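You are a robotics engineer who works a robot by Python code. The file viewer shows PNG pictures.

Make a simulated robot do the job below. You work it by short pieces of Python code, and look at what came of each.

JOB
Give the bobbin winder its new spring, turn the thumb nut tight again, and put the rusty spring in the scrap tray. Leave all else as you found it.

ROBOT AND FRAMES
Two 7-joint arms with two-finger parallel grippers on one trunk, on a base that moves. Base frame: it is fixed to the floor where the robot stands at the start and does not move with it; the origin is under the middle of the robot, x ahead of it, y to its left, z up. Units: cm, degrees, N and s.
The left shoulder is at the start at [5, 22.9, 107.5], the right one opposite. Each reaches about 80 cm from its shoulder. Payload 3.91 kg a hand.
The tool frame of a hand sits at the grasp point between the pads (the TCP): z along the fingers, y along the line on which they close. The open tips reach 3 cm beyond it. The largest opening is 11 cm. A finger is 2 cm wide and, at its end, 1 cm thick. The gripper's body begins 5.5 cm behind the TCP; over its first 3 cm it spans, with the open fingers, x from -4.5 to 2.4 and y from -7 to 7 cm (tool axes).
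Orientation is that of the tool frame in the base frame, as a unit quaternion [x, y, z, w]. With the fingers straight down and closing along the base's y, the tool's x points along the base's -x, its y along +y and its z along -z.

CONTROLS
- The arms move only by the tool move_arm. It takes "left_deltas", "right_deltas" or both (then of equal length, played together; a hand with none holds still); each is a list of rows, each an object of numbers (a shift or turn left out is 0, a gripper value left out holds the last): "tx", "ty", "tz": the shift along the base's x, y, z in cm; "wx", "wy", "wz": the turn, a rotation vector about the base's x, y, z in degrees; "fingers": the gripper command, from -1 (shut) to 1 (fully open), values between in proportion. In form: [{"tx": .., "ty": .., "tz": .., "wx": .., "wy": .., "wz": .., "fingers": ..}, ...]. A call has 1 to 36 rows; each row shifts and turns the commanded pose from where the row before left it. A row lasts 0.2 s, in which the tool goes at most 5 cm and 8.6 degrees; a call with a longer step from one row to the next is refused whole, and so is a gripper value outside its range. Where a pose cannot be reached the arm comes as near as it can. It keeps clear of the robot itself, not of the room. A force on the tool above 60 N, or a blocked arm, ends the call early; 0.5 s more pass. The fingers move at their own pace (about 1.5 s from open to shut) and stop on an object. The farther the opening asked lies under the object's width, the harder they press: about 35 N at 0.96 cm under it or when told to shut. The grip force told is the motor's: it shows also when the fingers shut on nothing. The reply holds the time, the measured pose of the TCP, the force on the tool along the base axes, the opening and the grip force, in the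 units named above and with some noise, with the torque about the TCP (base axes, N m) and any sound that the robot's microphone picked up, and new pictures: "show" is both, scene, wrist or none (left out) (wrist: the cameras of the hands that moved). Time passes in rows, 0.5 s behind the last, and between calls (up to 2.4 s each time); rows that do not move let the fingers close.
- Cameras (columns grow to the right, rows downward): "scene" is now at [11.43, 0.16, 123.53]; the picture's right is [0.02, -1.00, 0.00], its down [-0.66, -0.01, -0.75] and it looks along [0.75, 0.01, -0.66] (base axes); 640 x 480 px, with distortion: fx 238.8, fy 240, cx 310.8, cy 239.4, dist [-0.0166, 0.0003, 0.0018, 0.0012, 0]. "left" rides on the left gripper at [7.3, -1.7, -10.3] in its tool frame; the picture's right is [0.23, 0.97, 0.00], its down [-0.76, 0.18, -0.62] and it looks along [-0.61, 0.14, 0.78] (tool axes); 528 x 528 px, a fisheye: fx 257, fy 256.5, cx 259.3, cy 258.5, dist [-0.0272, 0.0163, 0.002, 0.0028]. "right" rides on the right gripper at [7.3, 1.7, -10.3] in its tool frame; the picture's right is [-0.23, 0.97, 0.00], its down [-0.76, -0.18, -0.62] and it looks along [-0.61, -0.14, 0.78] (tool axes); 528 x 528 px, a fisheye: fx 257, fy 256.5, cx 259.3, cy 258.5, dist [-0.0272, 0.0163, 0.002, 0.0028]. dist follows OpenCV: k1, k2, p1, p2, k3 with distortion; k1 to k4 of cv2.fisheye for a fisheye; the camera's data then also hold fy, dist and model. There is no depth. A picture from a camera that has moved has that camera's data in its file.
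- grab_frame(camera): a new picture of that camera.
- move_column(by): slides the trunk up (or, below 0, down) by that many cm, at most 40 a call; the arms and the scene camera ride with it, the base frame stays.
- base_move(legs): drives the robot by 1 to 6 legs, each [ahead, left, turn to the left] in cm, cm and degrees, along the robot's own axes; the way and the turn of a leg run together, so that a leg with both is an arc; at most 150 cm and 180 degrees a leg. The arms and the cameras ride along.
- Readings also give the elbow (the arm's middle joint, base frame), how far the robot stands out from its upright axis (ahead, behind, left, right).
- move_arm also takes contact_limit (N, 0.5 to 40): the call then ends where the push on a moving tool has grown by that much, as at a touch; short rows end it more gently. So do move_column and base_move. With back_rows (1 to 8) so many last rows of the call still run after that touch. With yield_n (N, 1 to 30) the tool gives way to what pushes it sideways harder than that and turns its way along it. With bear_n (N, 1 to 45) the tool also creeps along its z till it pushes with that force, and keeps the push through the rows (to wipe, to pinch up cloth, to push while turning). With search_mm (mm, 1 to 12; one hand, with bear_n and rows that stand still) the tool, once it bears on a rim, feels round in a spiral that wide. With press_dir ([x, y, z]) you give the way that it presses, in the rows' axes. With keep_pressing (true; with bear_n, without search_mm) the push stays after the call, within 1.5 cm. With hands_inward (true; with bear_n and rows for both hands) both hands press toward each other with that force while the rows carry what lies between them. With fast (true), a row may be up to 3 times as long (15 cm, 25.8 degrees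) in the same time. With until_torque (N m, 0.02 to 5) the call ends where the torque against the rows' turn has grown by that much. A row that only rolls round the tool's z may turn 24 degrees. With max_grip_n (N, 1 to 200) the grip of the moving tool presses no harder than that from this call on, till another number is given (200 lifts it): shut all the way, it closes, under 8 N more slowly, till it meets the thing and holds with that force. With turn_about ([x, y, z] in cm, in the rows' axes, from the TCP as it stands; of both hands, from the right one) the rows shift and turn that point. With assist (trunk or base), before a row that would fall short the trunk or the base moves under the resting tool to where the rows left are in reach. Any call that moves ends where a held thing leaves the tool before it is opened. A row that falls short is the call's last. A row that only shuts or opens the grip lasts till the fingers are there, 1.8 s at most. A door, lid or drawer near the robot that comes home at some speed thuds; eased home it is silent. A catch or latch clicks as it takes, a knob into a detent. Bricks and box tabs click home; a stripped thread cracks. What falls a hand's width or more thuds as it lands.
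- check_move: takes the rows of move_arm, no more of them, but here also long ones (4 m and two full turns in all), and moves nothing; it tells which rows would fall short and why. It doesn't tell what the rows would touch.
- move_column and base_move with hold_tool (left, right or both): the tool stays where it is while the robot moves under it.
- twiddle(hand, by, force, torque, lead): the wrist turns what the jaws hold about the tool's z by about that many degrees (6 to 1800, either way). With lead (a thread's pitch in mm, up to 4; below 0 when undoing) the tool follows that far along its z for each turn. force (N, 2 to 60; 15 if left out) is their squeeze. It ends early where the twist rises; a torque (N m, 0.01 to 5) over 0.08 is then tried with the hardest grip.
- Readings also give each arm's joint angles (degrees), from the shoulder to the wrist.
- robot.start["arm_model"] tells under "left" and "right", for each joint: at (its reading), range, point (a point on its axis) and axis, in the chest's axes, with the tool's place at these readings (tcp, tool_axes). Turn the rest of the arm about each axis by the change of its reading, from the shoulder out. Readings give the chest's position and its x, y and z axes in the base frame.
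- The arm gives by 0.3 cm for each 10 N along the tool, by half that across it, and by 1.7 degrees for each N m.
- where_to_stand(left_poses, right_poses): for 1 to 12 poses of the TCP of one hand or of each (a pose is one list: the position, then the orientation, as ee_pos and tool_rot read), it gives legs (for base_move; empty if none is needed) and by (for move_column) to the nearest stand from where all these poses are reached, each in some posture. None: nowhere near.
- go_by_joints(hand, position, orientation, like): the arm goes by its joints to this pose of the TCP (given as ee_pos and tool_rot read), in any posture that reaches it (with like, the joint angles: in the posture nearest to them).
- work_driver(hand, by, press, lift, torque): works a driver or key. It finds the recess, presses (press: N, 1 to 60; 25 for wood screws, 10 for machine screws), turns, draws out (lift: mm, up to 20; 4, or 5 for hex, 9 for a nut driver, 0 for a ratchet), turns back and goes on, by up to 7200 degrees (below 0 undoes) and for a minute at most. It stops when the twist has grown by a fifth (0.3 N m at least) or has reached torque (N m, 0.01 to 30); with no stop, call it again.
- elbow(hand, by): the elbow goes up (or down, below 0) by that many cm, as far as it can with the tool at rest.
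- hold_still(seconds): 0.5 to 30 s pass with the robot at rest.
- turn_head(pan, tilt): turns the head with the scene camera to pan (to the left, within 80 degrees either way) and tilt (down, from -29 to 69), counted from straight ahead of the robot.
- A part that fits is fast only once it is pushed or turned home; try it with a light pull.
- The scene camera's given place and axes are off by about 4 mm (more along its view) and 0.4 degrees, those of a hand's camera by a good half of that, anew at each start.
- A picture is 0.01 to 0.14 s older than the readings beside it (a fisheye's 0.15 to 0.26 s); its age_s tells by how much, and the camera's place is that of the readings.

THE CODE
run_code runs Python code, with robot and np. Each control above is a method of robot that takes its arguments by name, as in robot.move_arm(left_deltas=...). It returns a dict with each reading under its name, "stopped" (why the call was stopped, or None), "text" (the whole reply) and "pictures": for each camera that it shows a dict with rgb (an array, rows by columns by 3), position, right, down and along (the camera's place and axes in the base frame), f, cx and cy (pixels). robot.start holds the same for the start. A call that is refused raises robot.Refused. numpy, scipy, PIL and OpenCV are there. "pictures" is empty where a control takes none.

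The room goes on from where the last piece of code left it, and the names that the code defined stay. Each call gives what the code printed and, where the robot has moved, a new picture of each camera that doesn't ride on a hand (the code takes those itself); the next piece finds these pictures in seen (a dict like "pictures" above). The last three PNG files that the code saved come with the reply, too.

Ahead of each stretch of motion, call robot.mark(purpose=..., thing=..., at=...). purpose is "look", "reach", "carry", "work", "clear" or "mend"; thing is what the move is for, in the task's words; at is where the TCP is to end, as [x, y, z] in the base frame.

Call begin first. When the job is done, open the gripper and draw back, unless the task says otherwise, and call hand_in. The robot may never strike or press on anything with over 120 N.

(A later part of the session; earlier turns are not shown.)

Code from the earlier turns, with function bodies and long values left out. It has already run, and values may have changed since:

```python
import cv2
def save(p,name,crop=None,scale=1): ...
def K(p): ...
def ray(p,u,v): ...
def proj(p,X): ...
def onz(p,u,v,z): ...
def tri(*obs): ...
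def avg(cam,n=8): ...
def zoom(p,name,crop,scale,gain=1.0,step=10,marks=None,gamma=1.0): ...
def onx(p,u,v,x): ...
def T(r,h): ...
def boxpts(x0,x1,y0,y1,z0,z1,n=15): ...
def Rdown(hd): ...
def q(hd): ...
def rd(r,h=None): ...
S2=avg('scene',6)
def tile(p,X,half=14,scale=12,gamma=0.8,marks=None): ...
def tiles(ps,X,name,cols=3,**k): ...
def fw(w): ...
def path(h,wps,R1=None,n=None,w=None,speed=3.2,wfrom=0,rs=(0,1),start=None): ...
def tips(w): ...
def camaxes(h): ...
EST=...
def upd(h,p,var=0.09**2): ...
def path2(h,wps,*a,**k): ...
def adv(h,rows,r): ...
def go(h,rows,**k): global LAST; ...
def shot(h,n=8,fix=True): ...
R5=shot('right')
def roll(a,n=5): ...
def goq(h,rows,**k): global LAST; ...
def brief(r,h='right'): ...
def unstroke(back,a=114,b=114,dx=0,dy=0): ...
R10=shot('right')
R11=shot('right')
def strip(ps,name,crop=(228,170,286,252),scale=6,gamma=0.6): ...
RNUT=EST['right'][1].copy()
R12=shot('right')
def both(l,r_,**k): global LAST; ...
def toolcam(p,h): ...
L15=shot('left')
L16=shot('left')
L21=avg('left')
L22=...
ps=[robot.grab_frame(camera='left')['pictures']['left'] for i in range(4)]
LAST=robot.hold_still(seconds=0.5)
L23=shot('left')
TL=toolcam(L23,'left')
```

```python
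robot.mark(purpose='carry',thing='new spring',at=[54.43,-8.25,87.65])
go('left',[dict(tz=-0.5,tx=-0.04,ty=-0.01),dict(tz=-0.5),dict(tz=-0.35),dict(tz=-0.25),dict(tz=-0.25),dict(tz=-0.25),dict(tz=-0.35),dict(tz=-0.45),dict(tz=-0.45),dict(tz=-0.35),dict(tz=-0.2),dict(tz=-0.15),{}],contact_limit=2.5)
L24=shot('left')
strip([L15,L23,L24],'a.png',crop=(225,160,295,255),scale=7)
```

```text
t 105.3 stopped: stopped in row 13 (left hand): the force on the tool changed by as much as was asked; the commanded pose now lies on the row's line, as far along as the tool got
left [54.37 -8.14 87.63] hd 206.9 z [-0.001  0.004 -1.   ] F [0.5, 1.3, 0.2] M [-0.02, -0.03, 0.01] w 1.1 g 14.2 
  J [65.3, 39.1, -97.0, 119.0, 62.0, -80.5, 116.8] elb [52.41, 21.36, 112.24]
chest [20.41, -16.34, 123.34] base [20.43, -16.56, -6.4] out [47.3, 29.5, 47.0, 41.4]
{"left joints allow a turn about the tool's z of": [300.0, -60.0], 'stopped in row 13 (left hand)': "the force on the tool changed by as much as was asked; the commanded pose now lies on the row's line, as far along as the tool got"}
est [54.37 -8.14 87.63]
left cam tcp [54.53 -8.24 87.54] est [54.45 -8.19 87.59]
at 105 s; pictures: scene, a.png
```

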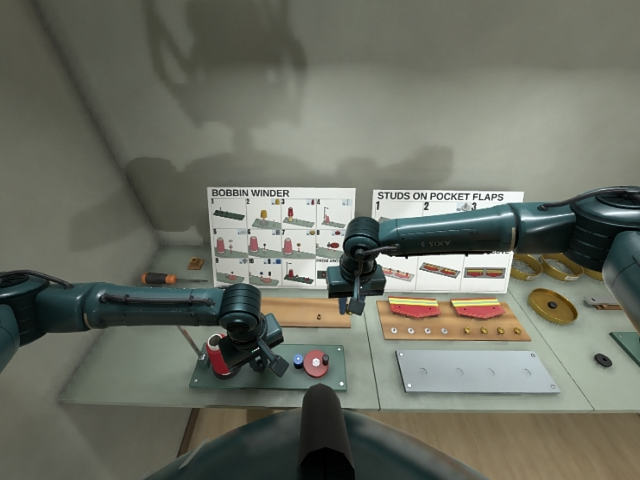

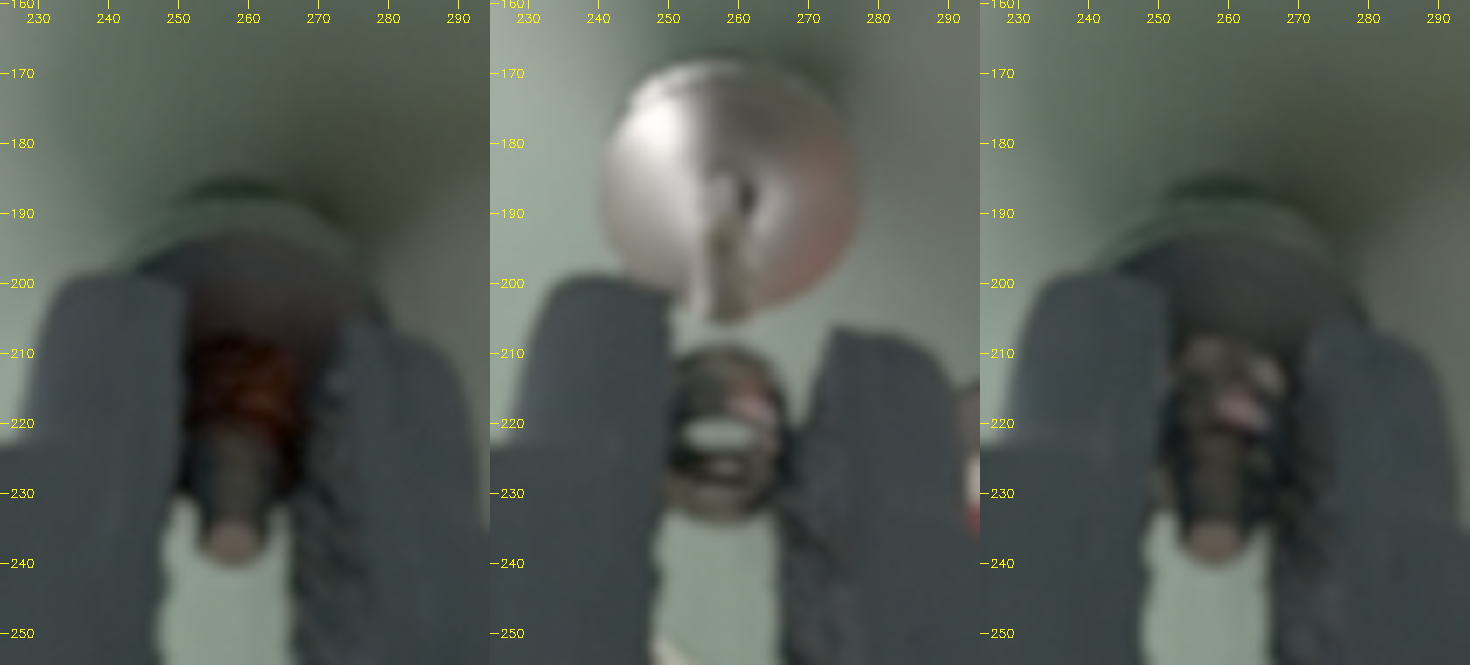

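```python
robot.mark(purpose='clear',thing='new spring',at=[72,8,98])
go('left',[dict(fingers=fw(3.0))])
L25=avg('left')
e=EST['left'][0]
ll=path2('left',[[e[0]+0.1,e[1]-0.1,91.0],[60,-9.3,95.5],[68.5,-4.5,97.5],[72,8,98]],n=13)
rr=[{}]*6+path2('right',[[56.5,-14,94.2],[54.48,-8.2,92.38]],RNUT,n=14,rs=(0,0.95))+[{},{}]
robot.mark(purpose='carry',thing='thumb nut',at=[54.5,-8.18,89.2])
r=both(ll,rr)
if r:
    R26=shot('right')
    strip([L25,R12,R26],'a.png',crop=(225,155,295,255),scale=7)
```

```text
t 106.2 stopped: None
left [54.37 -8.14 87.63] hd 206.9 z [-0.001  0.004 -1.   ] F [0.5, -0.1, -0.3] M [0.0, -0.02, 0.02] w 3.02 g 0.0 
  J [65.3, 39.1, -97.0, 119.0, 62.0, -80.5, 116.8] elb [52.41, 21.36, 112.24]
chest [20.41, -16.34, 123.34] base [20.43, -16.56, -6.4] out [47.3, 29.5, 47.0, 41.4]
{'left_mean force': [-0.21, 0.14, 0.28], 'right_mean force': [0.04, -0.12, -0.61], "left joints allow a turn about the tool's z of": [300.0, -60.0]}
est [54.42 -8.17 87.6 ]
every row is in reach
t 110.7 stopped: None
left [71.92  8.1  98.2 ] hd 206.9 z [-0.001  0.004 -1.   ] F [0.2, 0.4, -0.1] M [-0.02, -0.01, -0.01] w 3.02 g 0.0 
  J [78.9, 54.9, -85.9, 93.8, 83.2, -85.7, 72.2] elb [49.59, 27.92, 119.95]
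right [54.3  -8.16 92.33] hd 241.1 z [-0.     0.004 -1.   ] F [-0.8, -1.4, -0.4] M [0.0, 0.01, -0.01] w 2.36 g 20.6 
  J [85.3, -7.8, -107.6, 89.7, -94.8, 72.8, -148.5] elb [53.78, -37.2, 120.13]
chest [20.36, -16.49, 123.28] base [20.43, -16.56, -6.4] out [53.7, 29.5, 53.5, 29.5]
{'left_mean force': [-0.21, -0.49, -0.34], 'right_mean force': [0.03, 0.09, -0.68], "left joints allow a turn about the tool's z of": [240.0, -100.0], "right joints allow a turn about the tool's z of": [340.0, -20.0]}
right cam tcp [54.43 -8.41 92.38] est [54.42 -8.25 92.37]
at 111 s; pictures: scene, a.png
```

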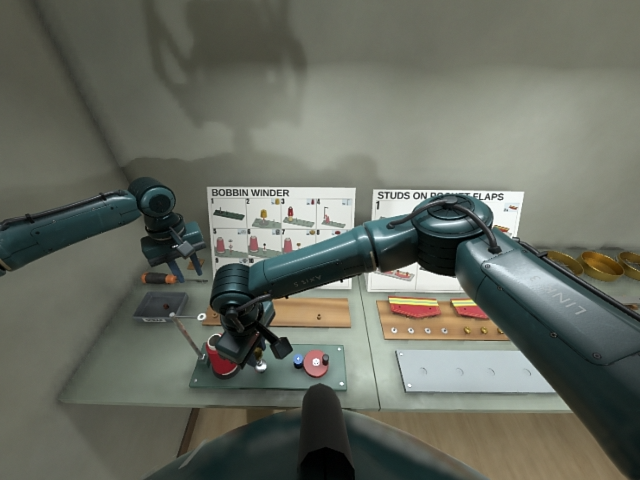

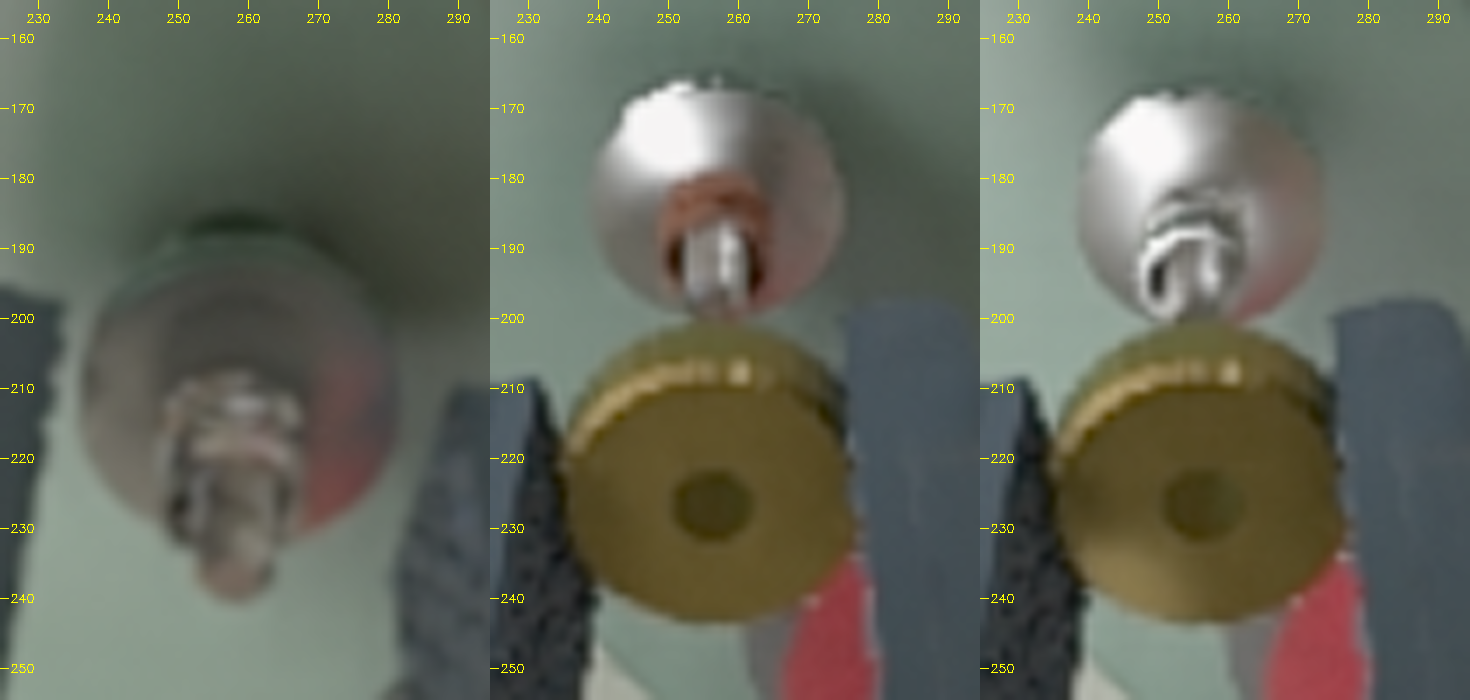

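```python
robot.mark(purpose='carry',thing='thumb nut',at=[54.51,-8.19,89.1])
go('right',[dict(tz=-0.5,tx=0.10,ty=0.04),dict(tz=-0.5),dict(tz=-0.45),dict(tz=-0.35)]+[dict(tz=-0.25)]*7,contact_limit=3)
R27=shot('right')
strip([R10,R11,R27],'a.png',crop=(225,165,295,255),scale=7)
```

```text
t 113.6 stopped: stopped in row 11 (right hand): the force on the tool changed by as much as was asked; the commanded pose now lies on the row's line, as far along as the tool got
right [54.43 -8.19 89.15] hd 241.4 z [-0.001  0.002 -1.   ] F [0.4, 0.1, 1.0] M [-0.01, 0.02, 0.03] w 2.36 g 20.2 
  J [82.0, -8.9, -110.5, 86.3, -97.1, 70.4, -149.8] elb [53.42, -36.55, 118.37]
chest [20.35, -16.47, 123.28] base [20.43, -16.56, -6.4] out [53.7, 29.5, 53.5, 29.5]
{"right joints allow a turn about the tool's z of": [350.0, -20.0], 'stopped in row 11 (right hand)': "the force on the tool changed by as much as was asked; the commanded pose now lies on the row's line, as far along as the tool got"}
est [54.43 -8.19 89.15]
right cam tcp [54.48 -8.3  89.16] est [54.46 -8.25 89.16]
at 114 s; pictures: scene, a.png
```

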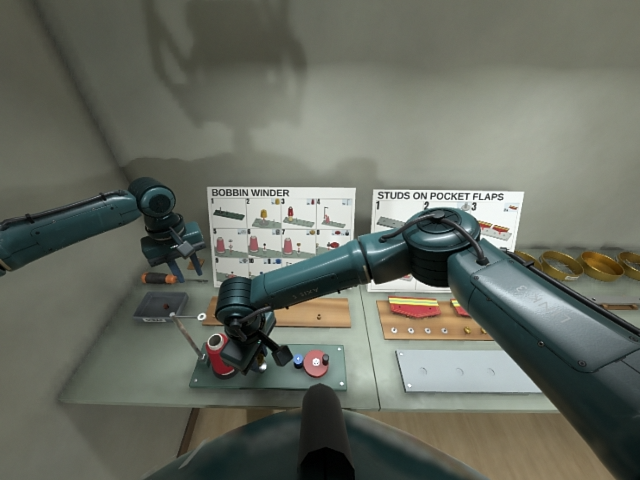

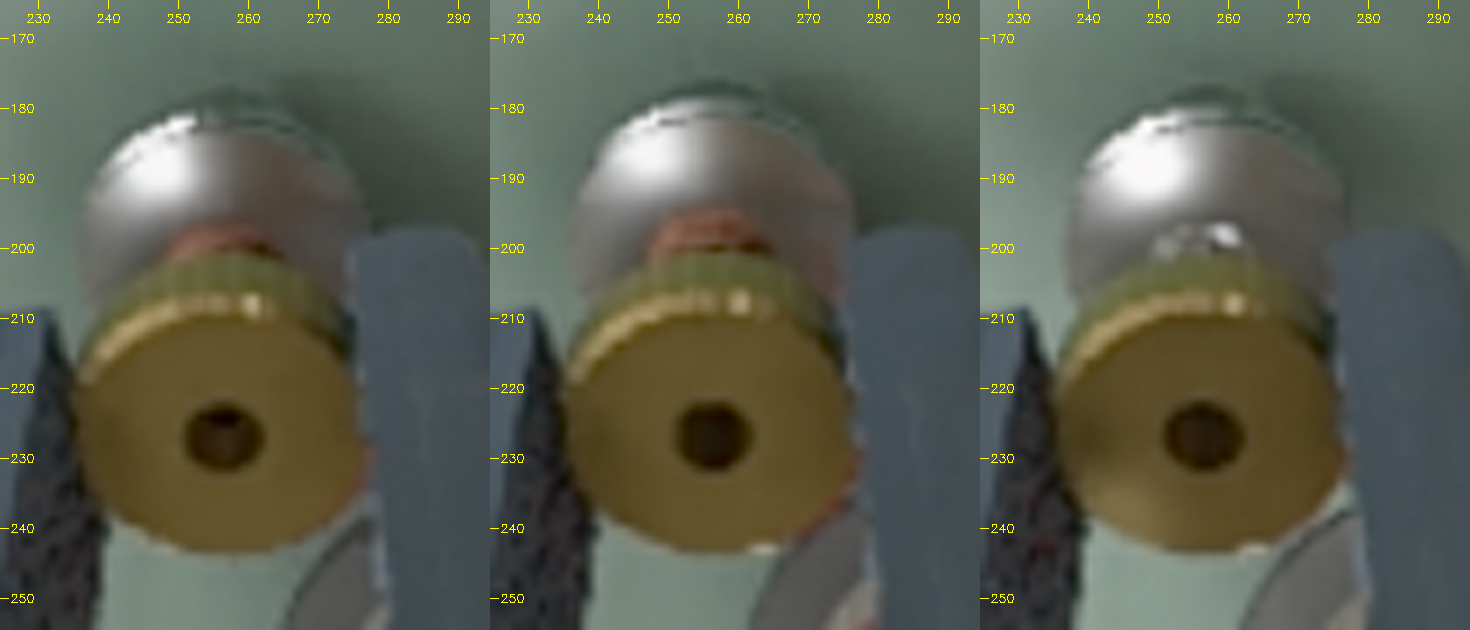

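```python
EST['right'][1]=Rdown(241.2)
robot.mark(purpose='work',thing='thumb nut',at=[54.48,-8.2,88.8])
ON=0
def hd(r): 
    R=T(r,'right')[1]; return round(np.degrees(np.arctan2(R[1,0],R[0,0]))%360,1)
def regrip(up=0.07,a=114): return goq('right',[dict(fingers=fw(3.2))]+roll(a)+[dict(tz=up),dict(fingers=-1)],max_grip_n=20)
def cw(press=0.1,tq=0.15): return goq('right',[dict(tz=-press)]+roll(-114),until_torque=tq)
for i in range(3):
    if i: r=regrip(); brief(r)
    r=cw(); ON+=241-hd(r); print(hd(r),end=' '); brief(r)
    if r['stopped']: break
else:
    r=goq('right',[dict(tz=0.25),{},{}]); brief(r)
R28=shot('right'); print(ON)
strip([R5,R27,R28],'a.png',crop=(225,165,295,255),scale=7)
```

```text
127.3 115.1 None [54.42, -8.23, 89.12] F [-0.6, -1.4, 3.0] None M [-0.01, 0.03, 0.03] w 2.36 {}
118.1 None [54.42, -8.2, 89.1] F [-2.3, 1.0, 0.3] None M [-0.02, -0.02, -0.04] w 2.39 {}
127.1 119.8 None [54.41, -8.27, 89.03] F [-1.3, -0.4, 2.3] None M [-0.02, 0.02, 0.0] w 2.39 {}
122.6 None [54.4, -8.26, 89.06] F [-0.1, 0.8, 0.5] None M [0.0, 0.02, 0.01] w 2.39 {}
127.1 124.3 None [54.4, -8.26, 89.03] F [-0.2, -0.5, 2.1] None M [0.03, -0.01, -0.02] w 2.39 {}
125.0 None [54.41, -8.27, 89.03] F [-2.0, 1.1, -5.7] [-1.75, 0.87, -4.97] M [0.05, 0.01, -0.02] w 2.39 {}
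right cam tcp [54.53 -8.17 89.01] est [54.43 -8.24 89.19]
341.5
at 125 s; pictures: scene, a.png
```

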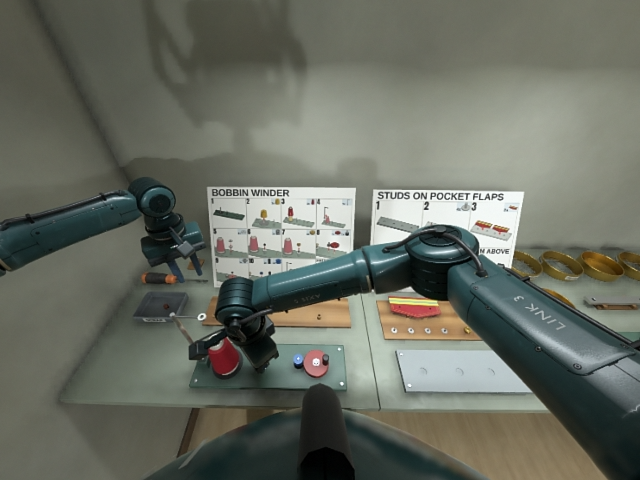

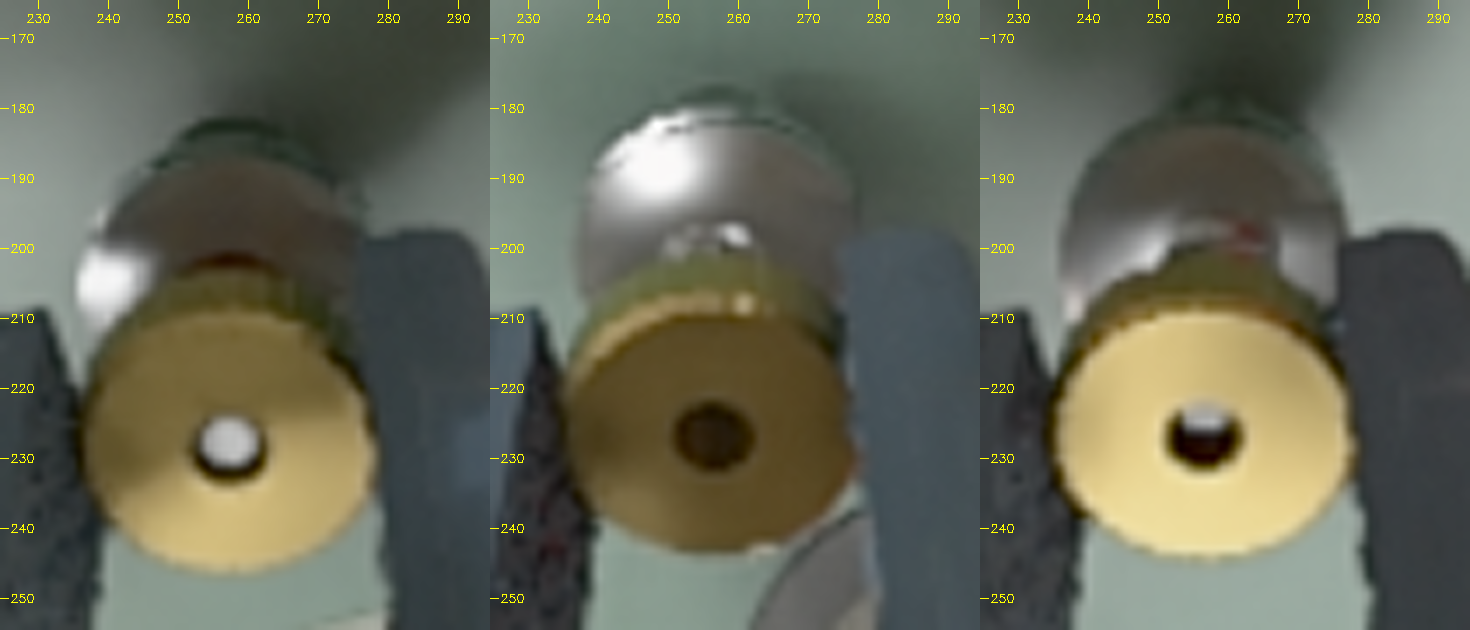

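```python
robot.mark(purpose='work',thing='thumb nut',at=[54.43,-8.24,88.7])
def onstroke(up=0.0): return [dict(fingers=fw(3.2))]+roll(114)+[dict(tz=up-0.005),dict(fingers=-1)]+roll(-114)+[dict(tz=-0.028)]
for i in range(4):
    r=goq('right',onstroke(-0.19 if i==0 else 0)+onstroke(),max_grip_n=20); ON+=228; print(hd(r),end=' '); brief(r)
    if r['stopped'] or abs(r['right_torque'][2])>0.12: break
else:
    R29=avg('right')
    for i in range(4):
        r=regrip(-0.03)
        r=goq('right',roll(-114,6),until_torque=0.2); ON+=241-hd(r); print(hd(r),end=' '); brief(r)
        if r['stopped'] or abs(r['right_torque'][2])>0.15: break
R30=shot('right'); print(ON); print(r['text'])
strip([R5,R28,R30],'a.png',crop=(225,165,295,255),scale=7)
```

```text
127.3 133.0 None [54.4, -8.25, 88.99] F [-2.9, 0.1, 0.4] None M [0.02, -0.04, 0.05] w 2.36 {}
127.3 140.8 None [54.44, -8.08, 88.82] F [-0.6, 0.4, 0.1] None M [0.01, 0.05, 0.03] w 2.39 {}
127.2 148.7 None [54.39, -8.04, 88.65] F [-1.0, -0.2, 0.7] None M [0.02, 0.01, 0.02] w 2.39 {}
127.2 156.6 None [54.43, -8.16, 88.73] F [-0.7, 0.5, -0.1] None M [-0.02, -0.04, 0.04] w 2.34 {}
127.3 161.3 None [54.44, -8.18, 88.74] F [0.1, 0.1, -0.1] None M [-0.02, 0.0, -0.03] w 2.39 {}
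139.4 166.1 stopped in row 6 (right hand): the torque grew by the amount asked; the commanded pose is now the measured one [54.5, -8.23, 88.67] F [-0.4, -0.8, 0.6] None M [0.01, 0.0, -0.11] w 2.36 {}
right cam tcp [54.5  -8.3  88.73] est [54.5  -8.26 88.7 ]
1468.8
t: 166.1
left_ee_pos: [71.92, 8.11, 98.19]
left_tool_rot: [-0.233, 0.973, 0.002, 0.0]
left_contact_force: [-0.8, 0.3, 0.0]
left_torque: [0.0, -0.05, -0.01]
left_gripper_width: 3.02
left_finger_force: 0.2
left_joint angles: [78.9, 54.9, -85.9, 93.8, 83.2, -85.6, 72.2]
left_elbow: [49.55, 27.71, 119.99]
right_ee_pos: [54.5, -8.23, 88.67]
right_tool_rot: [0.347, 0.938, 0.001, 0.001]
right_contact_force: [-0.4, -0.8, 0.6]
right_torque: [0.01, 0.0, -0.11]
right_gripper_width: 2.36
right_finger_force: 18.9
right_joint angles: [78.5, -8.0, -108.0, 86.1, -100.9, 73.1, -48.3]
right_elbow: [52.87, -36.67, 116.83]
right joints allow a turn about the tool's z of: [250.0, -120.0]
trunk travel left (down, up): [-45.4, 4.9]
robot x, y, heading: [20.43, -16.56, -6.4]
stands out: [53.7, 29.5, 53.5, 29.5]
chest position: [20.36, -16.48, 123.33]
chest axes: [[0.9939, -0.1105, 0.0], [0.1105, 0.9939, 0.0], [0.0, 0.0, 1.0]]
head pan, tilt: [1.1, 41.3]
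stopped in row 6 (right hand): the torque grew by the amount asked; the commanded pose is now the measured one
at 166 s; pictures: scene, a.png
```

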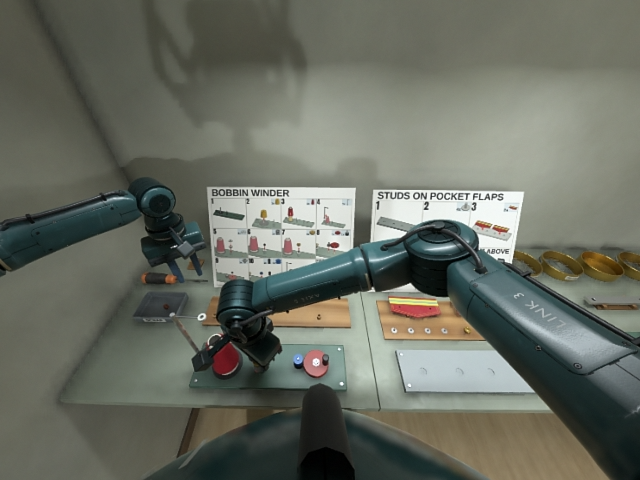

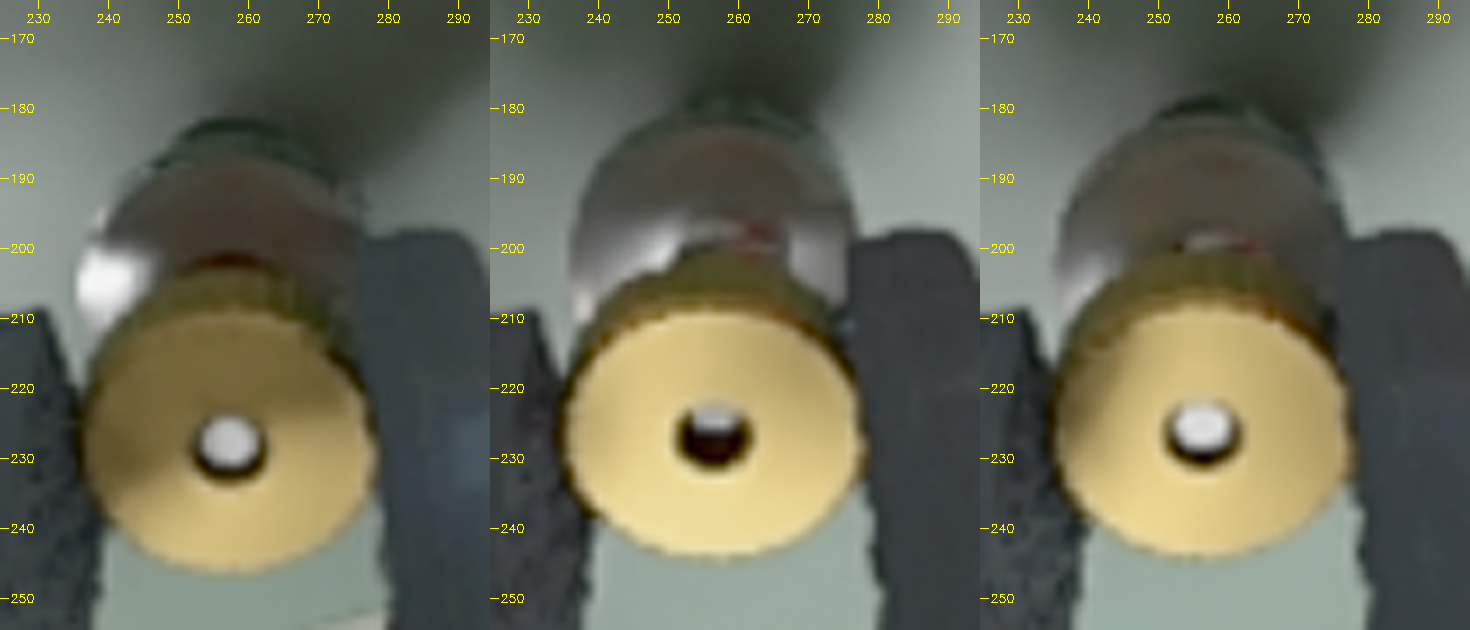

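```python
robot.mark(purpose='work',thing='thumb nut',at=[54.48,-8.24,88.7])
r=goq('right',[dict(wz=-1.5)]*3+[{}],max_grip_n=30); print(hd(r),r['right_finger_force'],end=' '); brief(r)
if r['right_torque'][2]<0.25 and not r['stopped']:
    r=goq('right',[dict(wz=-1.5)]*3+[{}]); print(hd(r),end=' '); brief(r)
R31=avg('right')
strip([R5,R30,R31],'a.png',crop=(230,192,284,252),scale=9)
```

```text
135.8 27.4 166.9 None [54.47, -8.2, 88.67] F [-0.3, -1.4, 0.7] None M [-0.06, 0.03, 0.23] w 2.34 {}
131.5 167.8 None [54.45, -8.19, 88.67] F [-0.5, 0.9, 0.0] None M [0.0, -0.03, 0.32] w 2.36 {}
at 168 s; pictures: scene, a.png
```

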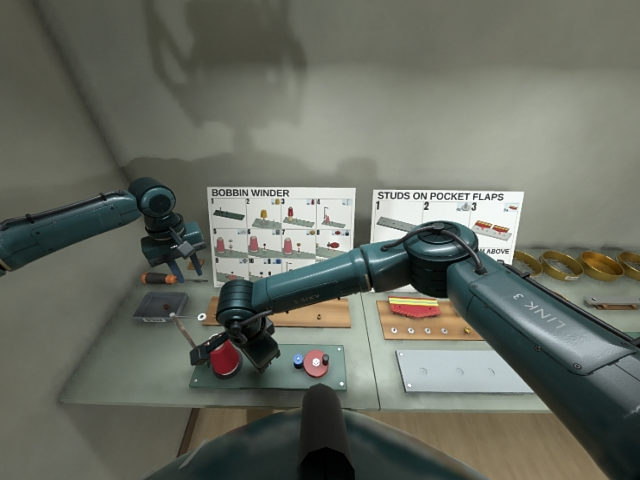

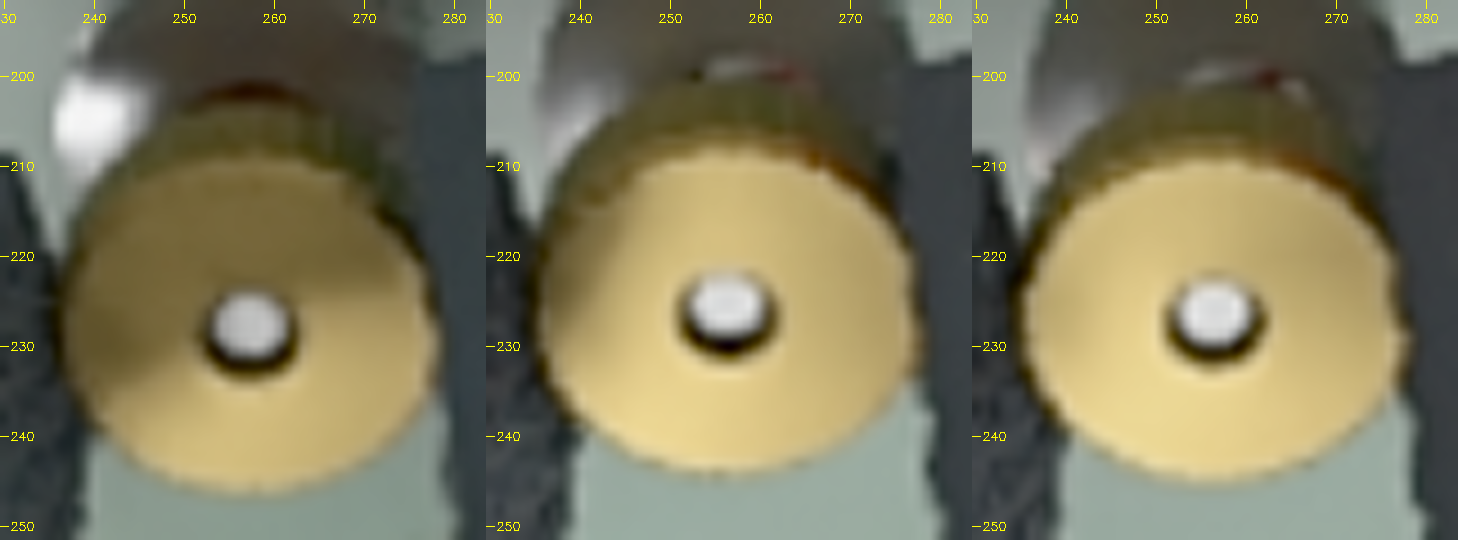

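```python
r=goq('right',[dict(wz=-1.5)]*2+[{},{}]); print(hd(r),r['right_finger_force'],end=' '); brief(r)
R32=avg('right',16)
def band(p,cu,cv):
    a=np.asarray(p['rgb'],np.float32).mean(2); ang=np.radians(np.arange(-50,50,0.25)); out=[]
    for dv in np.arange(1.5,7,0.1):
        out.append(cv2.remap(a,(cu+20.5*np.sin(ang)).astype(np.float32)[None],(cv-18.2*np.cos(ang)-dv).astype(np.float32)[None],cv2.INTER_CUBIC)[0])
    o=np.array(out).mean(0); from scipy.ndimage import gaussian_filter1d as g
    return o-g(o,24)
im=np.vstack([np.tile(np.clip(128+60*band(*x),0,255),(60,1)) for x in [(R30,256.3,226.2),(R31,256.6,227.1),(R32,256.6,227.1)]])
save(im,'b.png',None,2.5)
strip([R5,R31,R32],'a.png',crop=(230,192,284,252),scale=9)
```

```text
128.4 27.7 168.7 None [54.52, -8.2, 88.52] F [0.4, 0.1, 1.0] [-0.04, 0.42, 0.09] M [0.03, 0.0, 0.25] w 2.36 {}
at 169 s; pictures: scene, b.png, a.png
```

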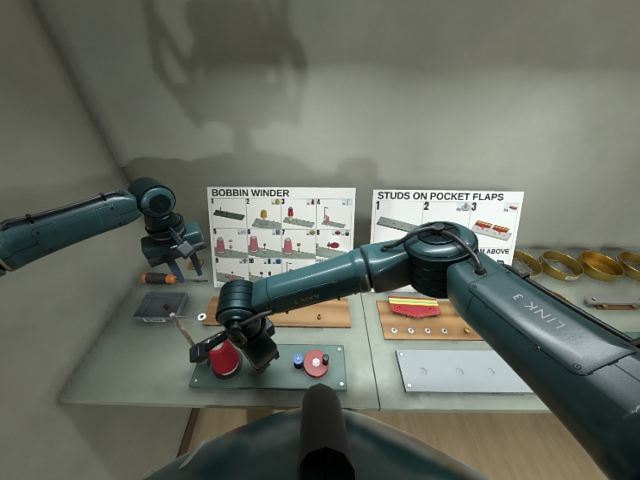

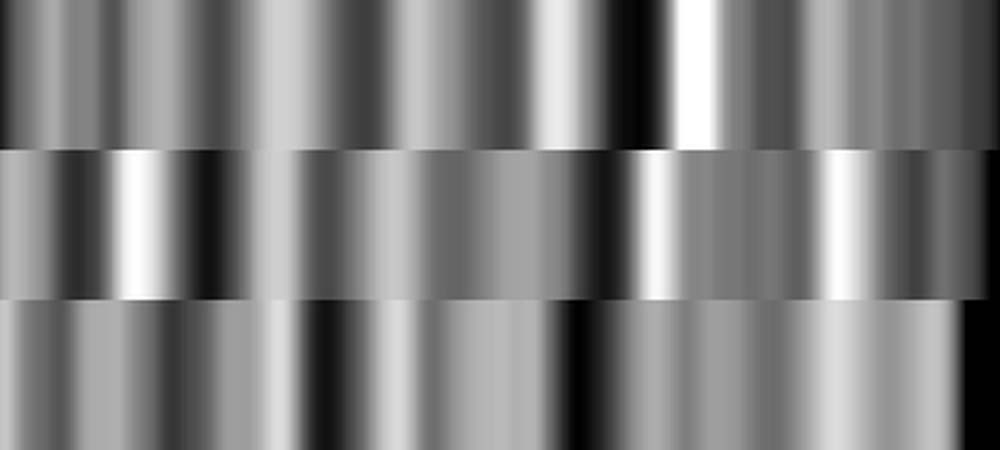

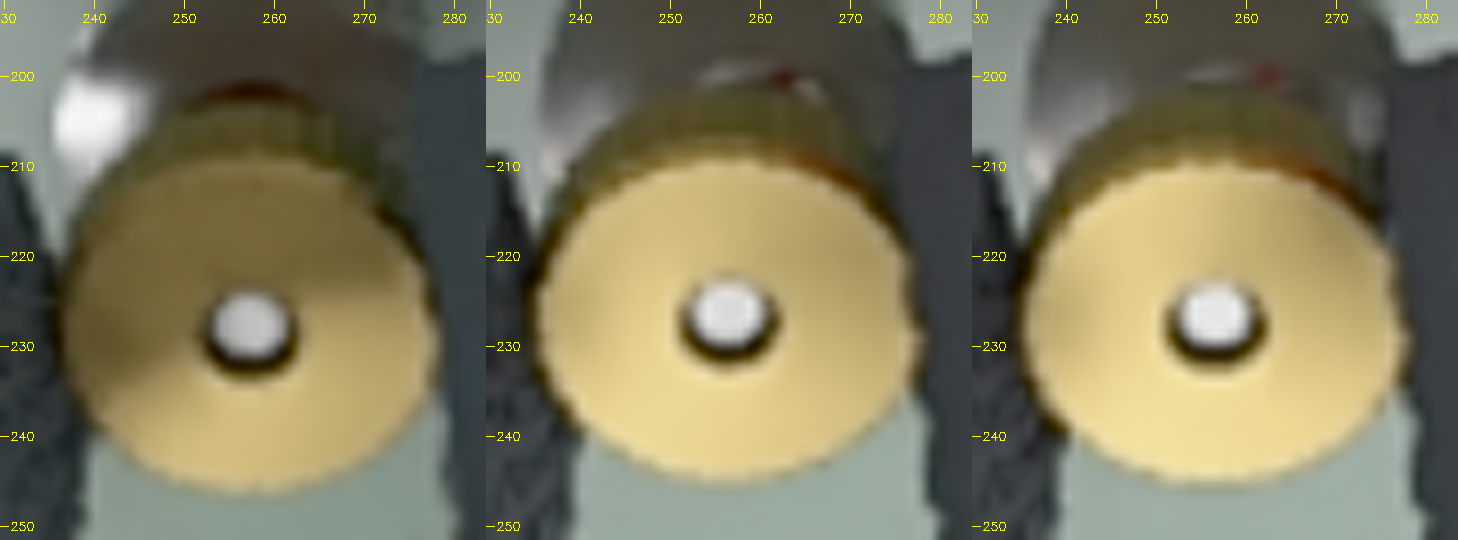

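```python
robot.mark(purpose='work',thing='thumb nut',at=[54.48,-8.22,88.65])
r=goq('right',[dict(fingers=fw(3.2))]+roll(60,3)+[{},dict(fingers=-1)],max_grip_n=200); print(hd(r),r['right_finger_force'],end=' '); brief(r)
R33=avg('right',16)
r=goq('right',[dict(wz=-2)]*12,until_torque=0.42); print(hd(r),r['right_finger_force'],end=' '); brief(r)
R34=avg('right',16)
print([l for l in r['text'].split('\n') if not l.startswith(('left','right','chest'))])
strip([R5,R33,R34],'a.png',crop=(230,192,284,252),scale=9)
```

```text
188.3 34.6 170.9 None [54.52, -8.22, 88.5] F [0.6, 0.8, -0.6] [0.14, 0.72, 0.34] M [0.1, -0.03, 0.06] w 2.33 {}
164.3 35.0 174.8 None [54.59, -8.2, 88.69] F [-1.5, 2.0, -0.2] None M [0.06, 0.03, 0.13] w 2.37 {}
['t: 174.8', 'trunk travel left (down, up): [-45.4, 4.9]', 'robot x, y, heading: [20.43, -16.55, -6.4]', 'stands out: [53.7, 29.5, 53.5, 29.5]', 'head pan, tilt: [1.1, 41.3]']
at 175 s; pictures: scene, a.png
```

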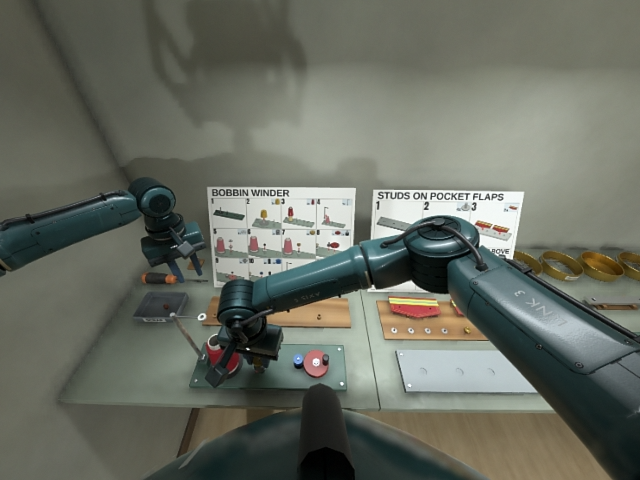

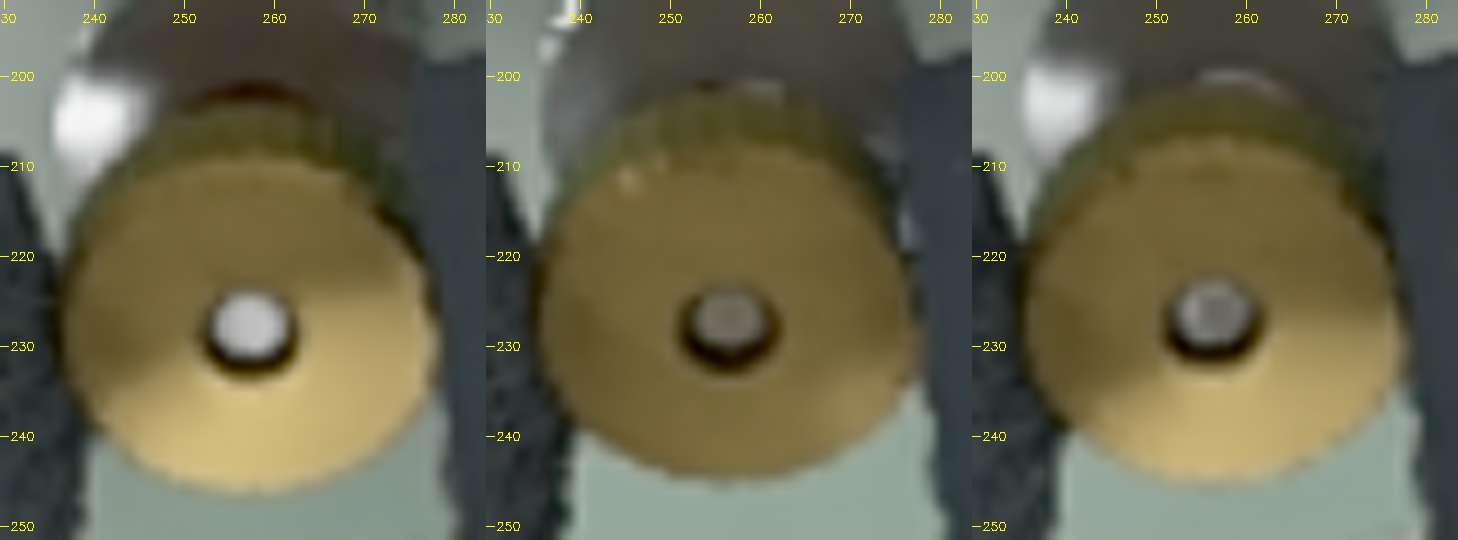

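```python
TR=toolcam(R34,'right')
def unwrap(p,cu,cv):
    o,d=ray(TR,cu,cv); c=o+d*(1.95-o[2])/d[2]
    a=np.asarray(p['rgb'],np.float32).mean(2); ang=np.radians(np.arange(-55,55,0.25)+13); out=[]
    for dz in np.arange(-0.05,0.8,0.0125):
        uv=proj(TR,c+np.stack([1.19*np.cos(ang),1.19*np.sin(ang),dz+0*ang],1)).astype(np.float32)
        out.append(cv2.remap(a,uv[None,:,0],uv[None,:,1],cv2.INTER_CUBIC)[0])
    o=np.array(out); from scipy.ndimage import gaussian_filter1d as g
    return o-g(o,28,axis=1),ang
ims=[]
for nm,x,h_ in [('R5',(R5,257.3,228.6),164.9),('R30',(R30,256.4,226.4),139.4),('R31',(R31,256.6,227.2),131.5),('R32',(R32,256.6,227.4),128.4),('R33',(R33,256.6,228.0),188.3),('R34',(R34,256.3,227.4),164.3)]:
    o,ang=unwrap(*x); s=o[14:58].mean(0)*np.hanning(len(ang)); ims.append(np.clip(128+40*o,0,255))
    sp={n:np.sum(s*np.exp(-1j*n*ang)) for n in range(16,50)}; best=max(sp,key=lambda n:abs(sp[n]))
    ph=-np.degrees(np.angle(sp[24]))/24
    print(nm,best,round(abs(sp[24]),1),'phase in hand',round(ph%15,1),'in world',round((h_-ph)%15,1))
save(np.vstack(ims),'b.png',None,2)
```

```text
R5 28 42.0 phase in hand 11.6 in world 3.3
R30 28 85.6 phase in hand 3.7 in world 0.7
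R31 28 39.8 phase in hand 0.4 in world 11.1
R32 18 24.9 phase in hand 1.5 in world 6.9
R33 29 59.7 phase in hand 14.3 in world 9.0
R34 28 59.9 phase in hand 2.4 in world 11.9
at 175 s; pictures: b.png
```

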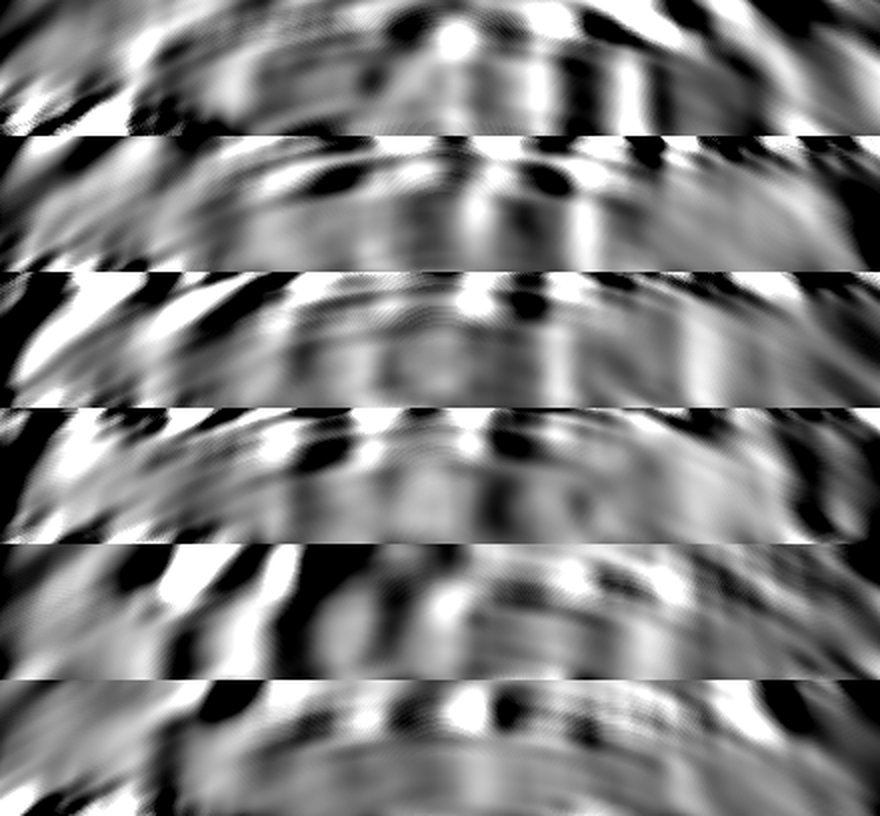

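```python
for i in range(3):
    r=goq('right',[dict(wz=-2)]*3); print(hd(r),r['right_finger_force'],end=' '); brief(r)
    print([l for l in r['text'].split('\n') if not l.startswith(('left','right','chest','t','robot','stands','head'))])
    if r['right_torque'][2]>0.3 or r['stopped']: break
R35=avg('right',16)
strip([R5,R34,R35],'a.png',crop=(230,192,284,252),scale=9)
```

```text
158.3 35.1 175.6 None [54.61, -8.21, 88.69] F [-0.2, 1.0, 0.7] None M [0.03, 0.02, 0.15] w 2.33 {}
[]
152.5 35.1 176.5 None [54.56, -8.19, 88.69] F [0.4, -0.5, 0.1] None M [-0.01, 0.01, 0.33] w 2.32 {}
[]
at 177 s; pictures: scene, a.png
```

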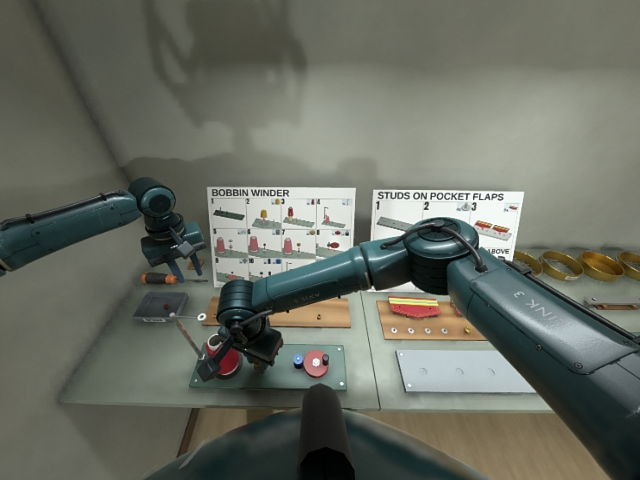

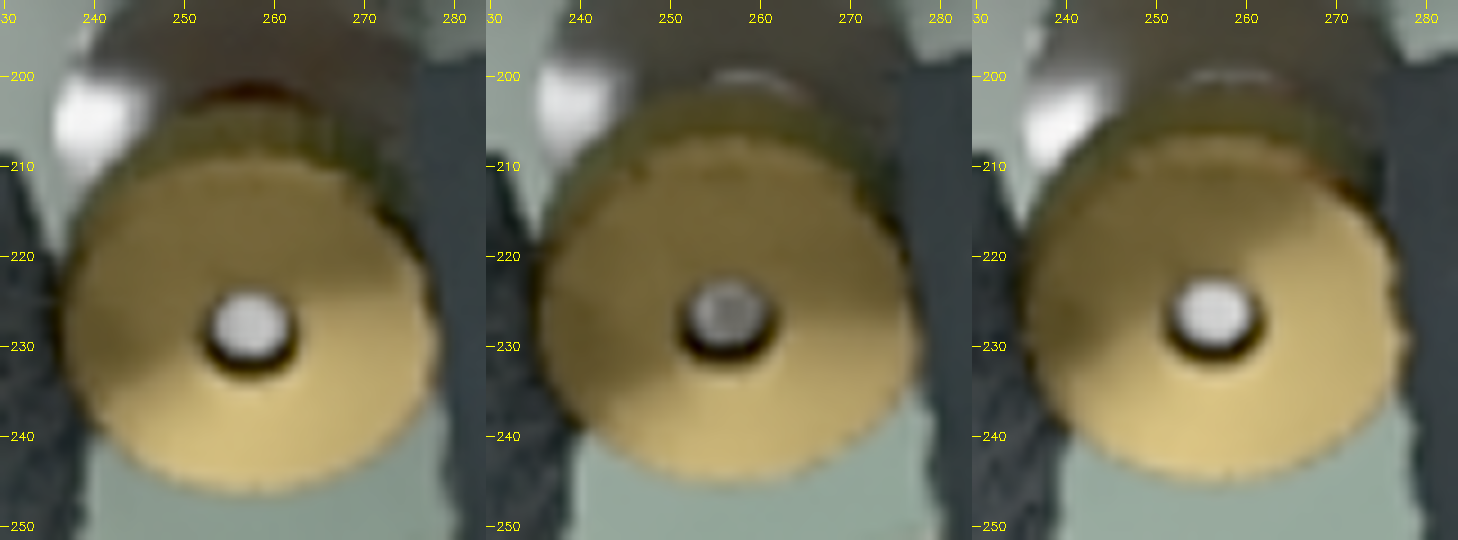

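```python
robot.mark(purpose='clear',thing='thumb nut',at=[49,-28,97])
r=goq('right',[dict(fingers=fw(4.0))]); brief(r)
EST['right'][0]=np.array([54.55,-8.2,88.67]);EST['right'][1]=Rdown(152.2)
rr=path2('right',[[54.5,-8.4,91.3],[53,-14,95],[49,-28,97]],Rdown(172),n=11,rs=(0.12,1))+[{}]
go('right',rr)
R36=shot('right'); S36=avg('scene'); L36=shot('left')
save(R36,'r.png',None,2)
tiles([R36,S2,S36],[54.4,-8.2,85],'a.png',cols=3,half=28,scale=9,gamma=0.7,marks=[[0,0,0],[0,0,1]])
a=np.vstack([S2['rgb'][250:410,110:400],S36['rgb'][250:410,110:400]]); save(a,'b.png',None,4)
```

```text
177.1 None [54.55, -8.2, 88.69] F [-0.4, -0.3, 0.3] [0.0, 0.13, 0.02] M [-0.01, -0.02, 0.01] w 4.05 {}
t 179.7 stopped: None
right [ 48.94 -27.97  97.07] hd 171.9 z [ 0.006 -0.    -1.   ] F [-0.5, -0.3, -0.6] M [0.02, 0.0, 0.03] w 4.05 g 0.0 
  J [92.4, 31.0, -108.6, 129.9, -100.1, 75.4, -78.2] elb [48.43, -57.25, 124.06]
chest [20.36, -16.48, 123.33] base [20.43, -16.56, -6.4] out [53.7, 29.5, 53.5, 43.7]
{"right joints allow a turn about the tool's z of": [260.0, -90.0]}
est [ 48.98 -27.99  97.03]
right cam tcp [ 48.89 -27.99  96.89] est [ 48.96 -27.99  96.99]
left cam tcp [71.96  7.94 98.17] est [71.96  8.01 98.11]
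at 180 s; pictures: scene, r.png, a.png, b.png
```

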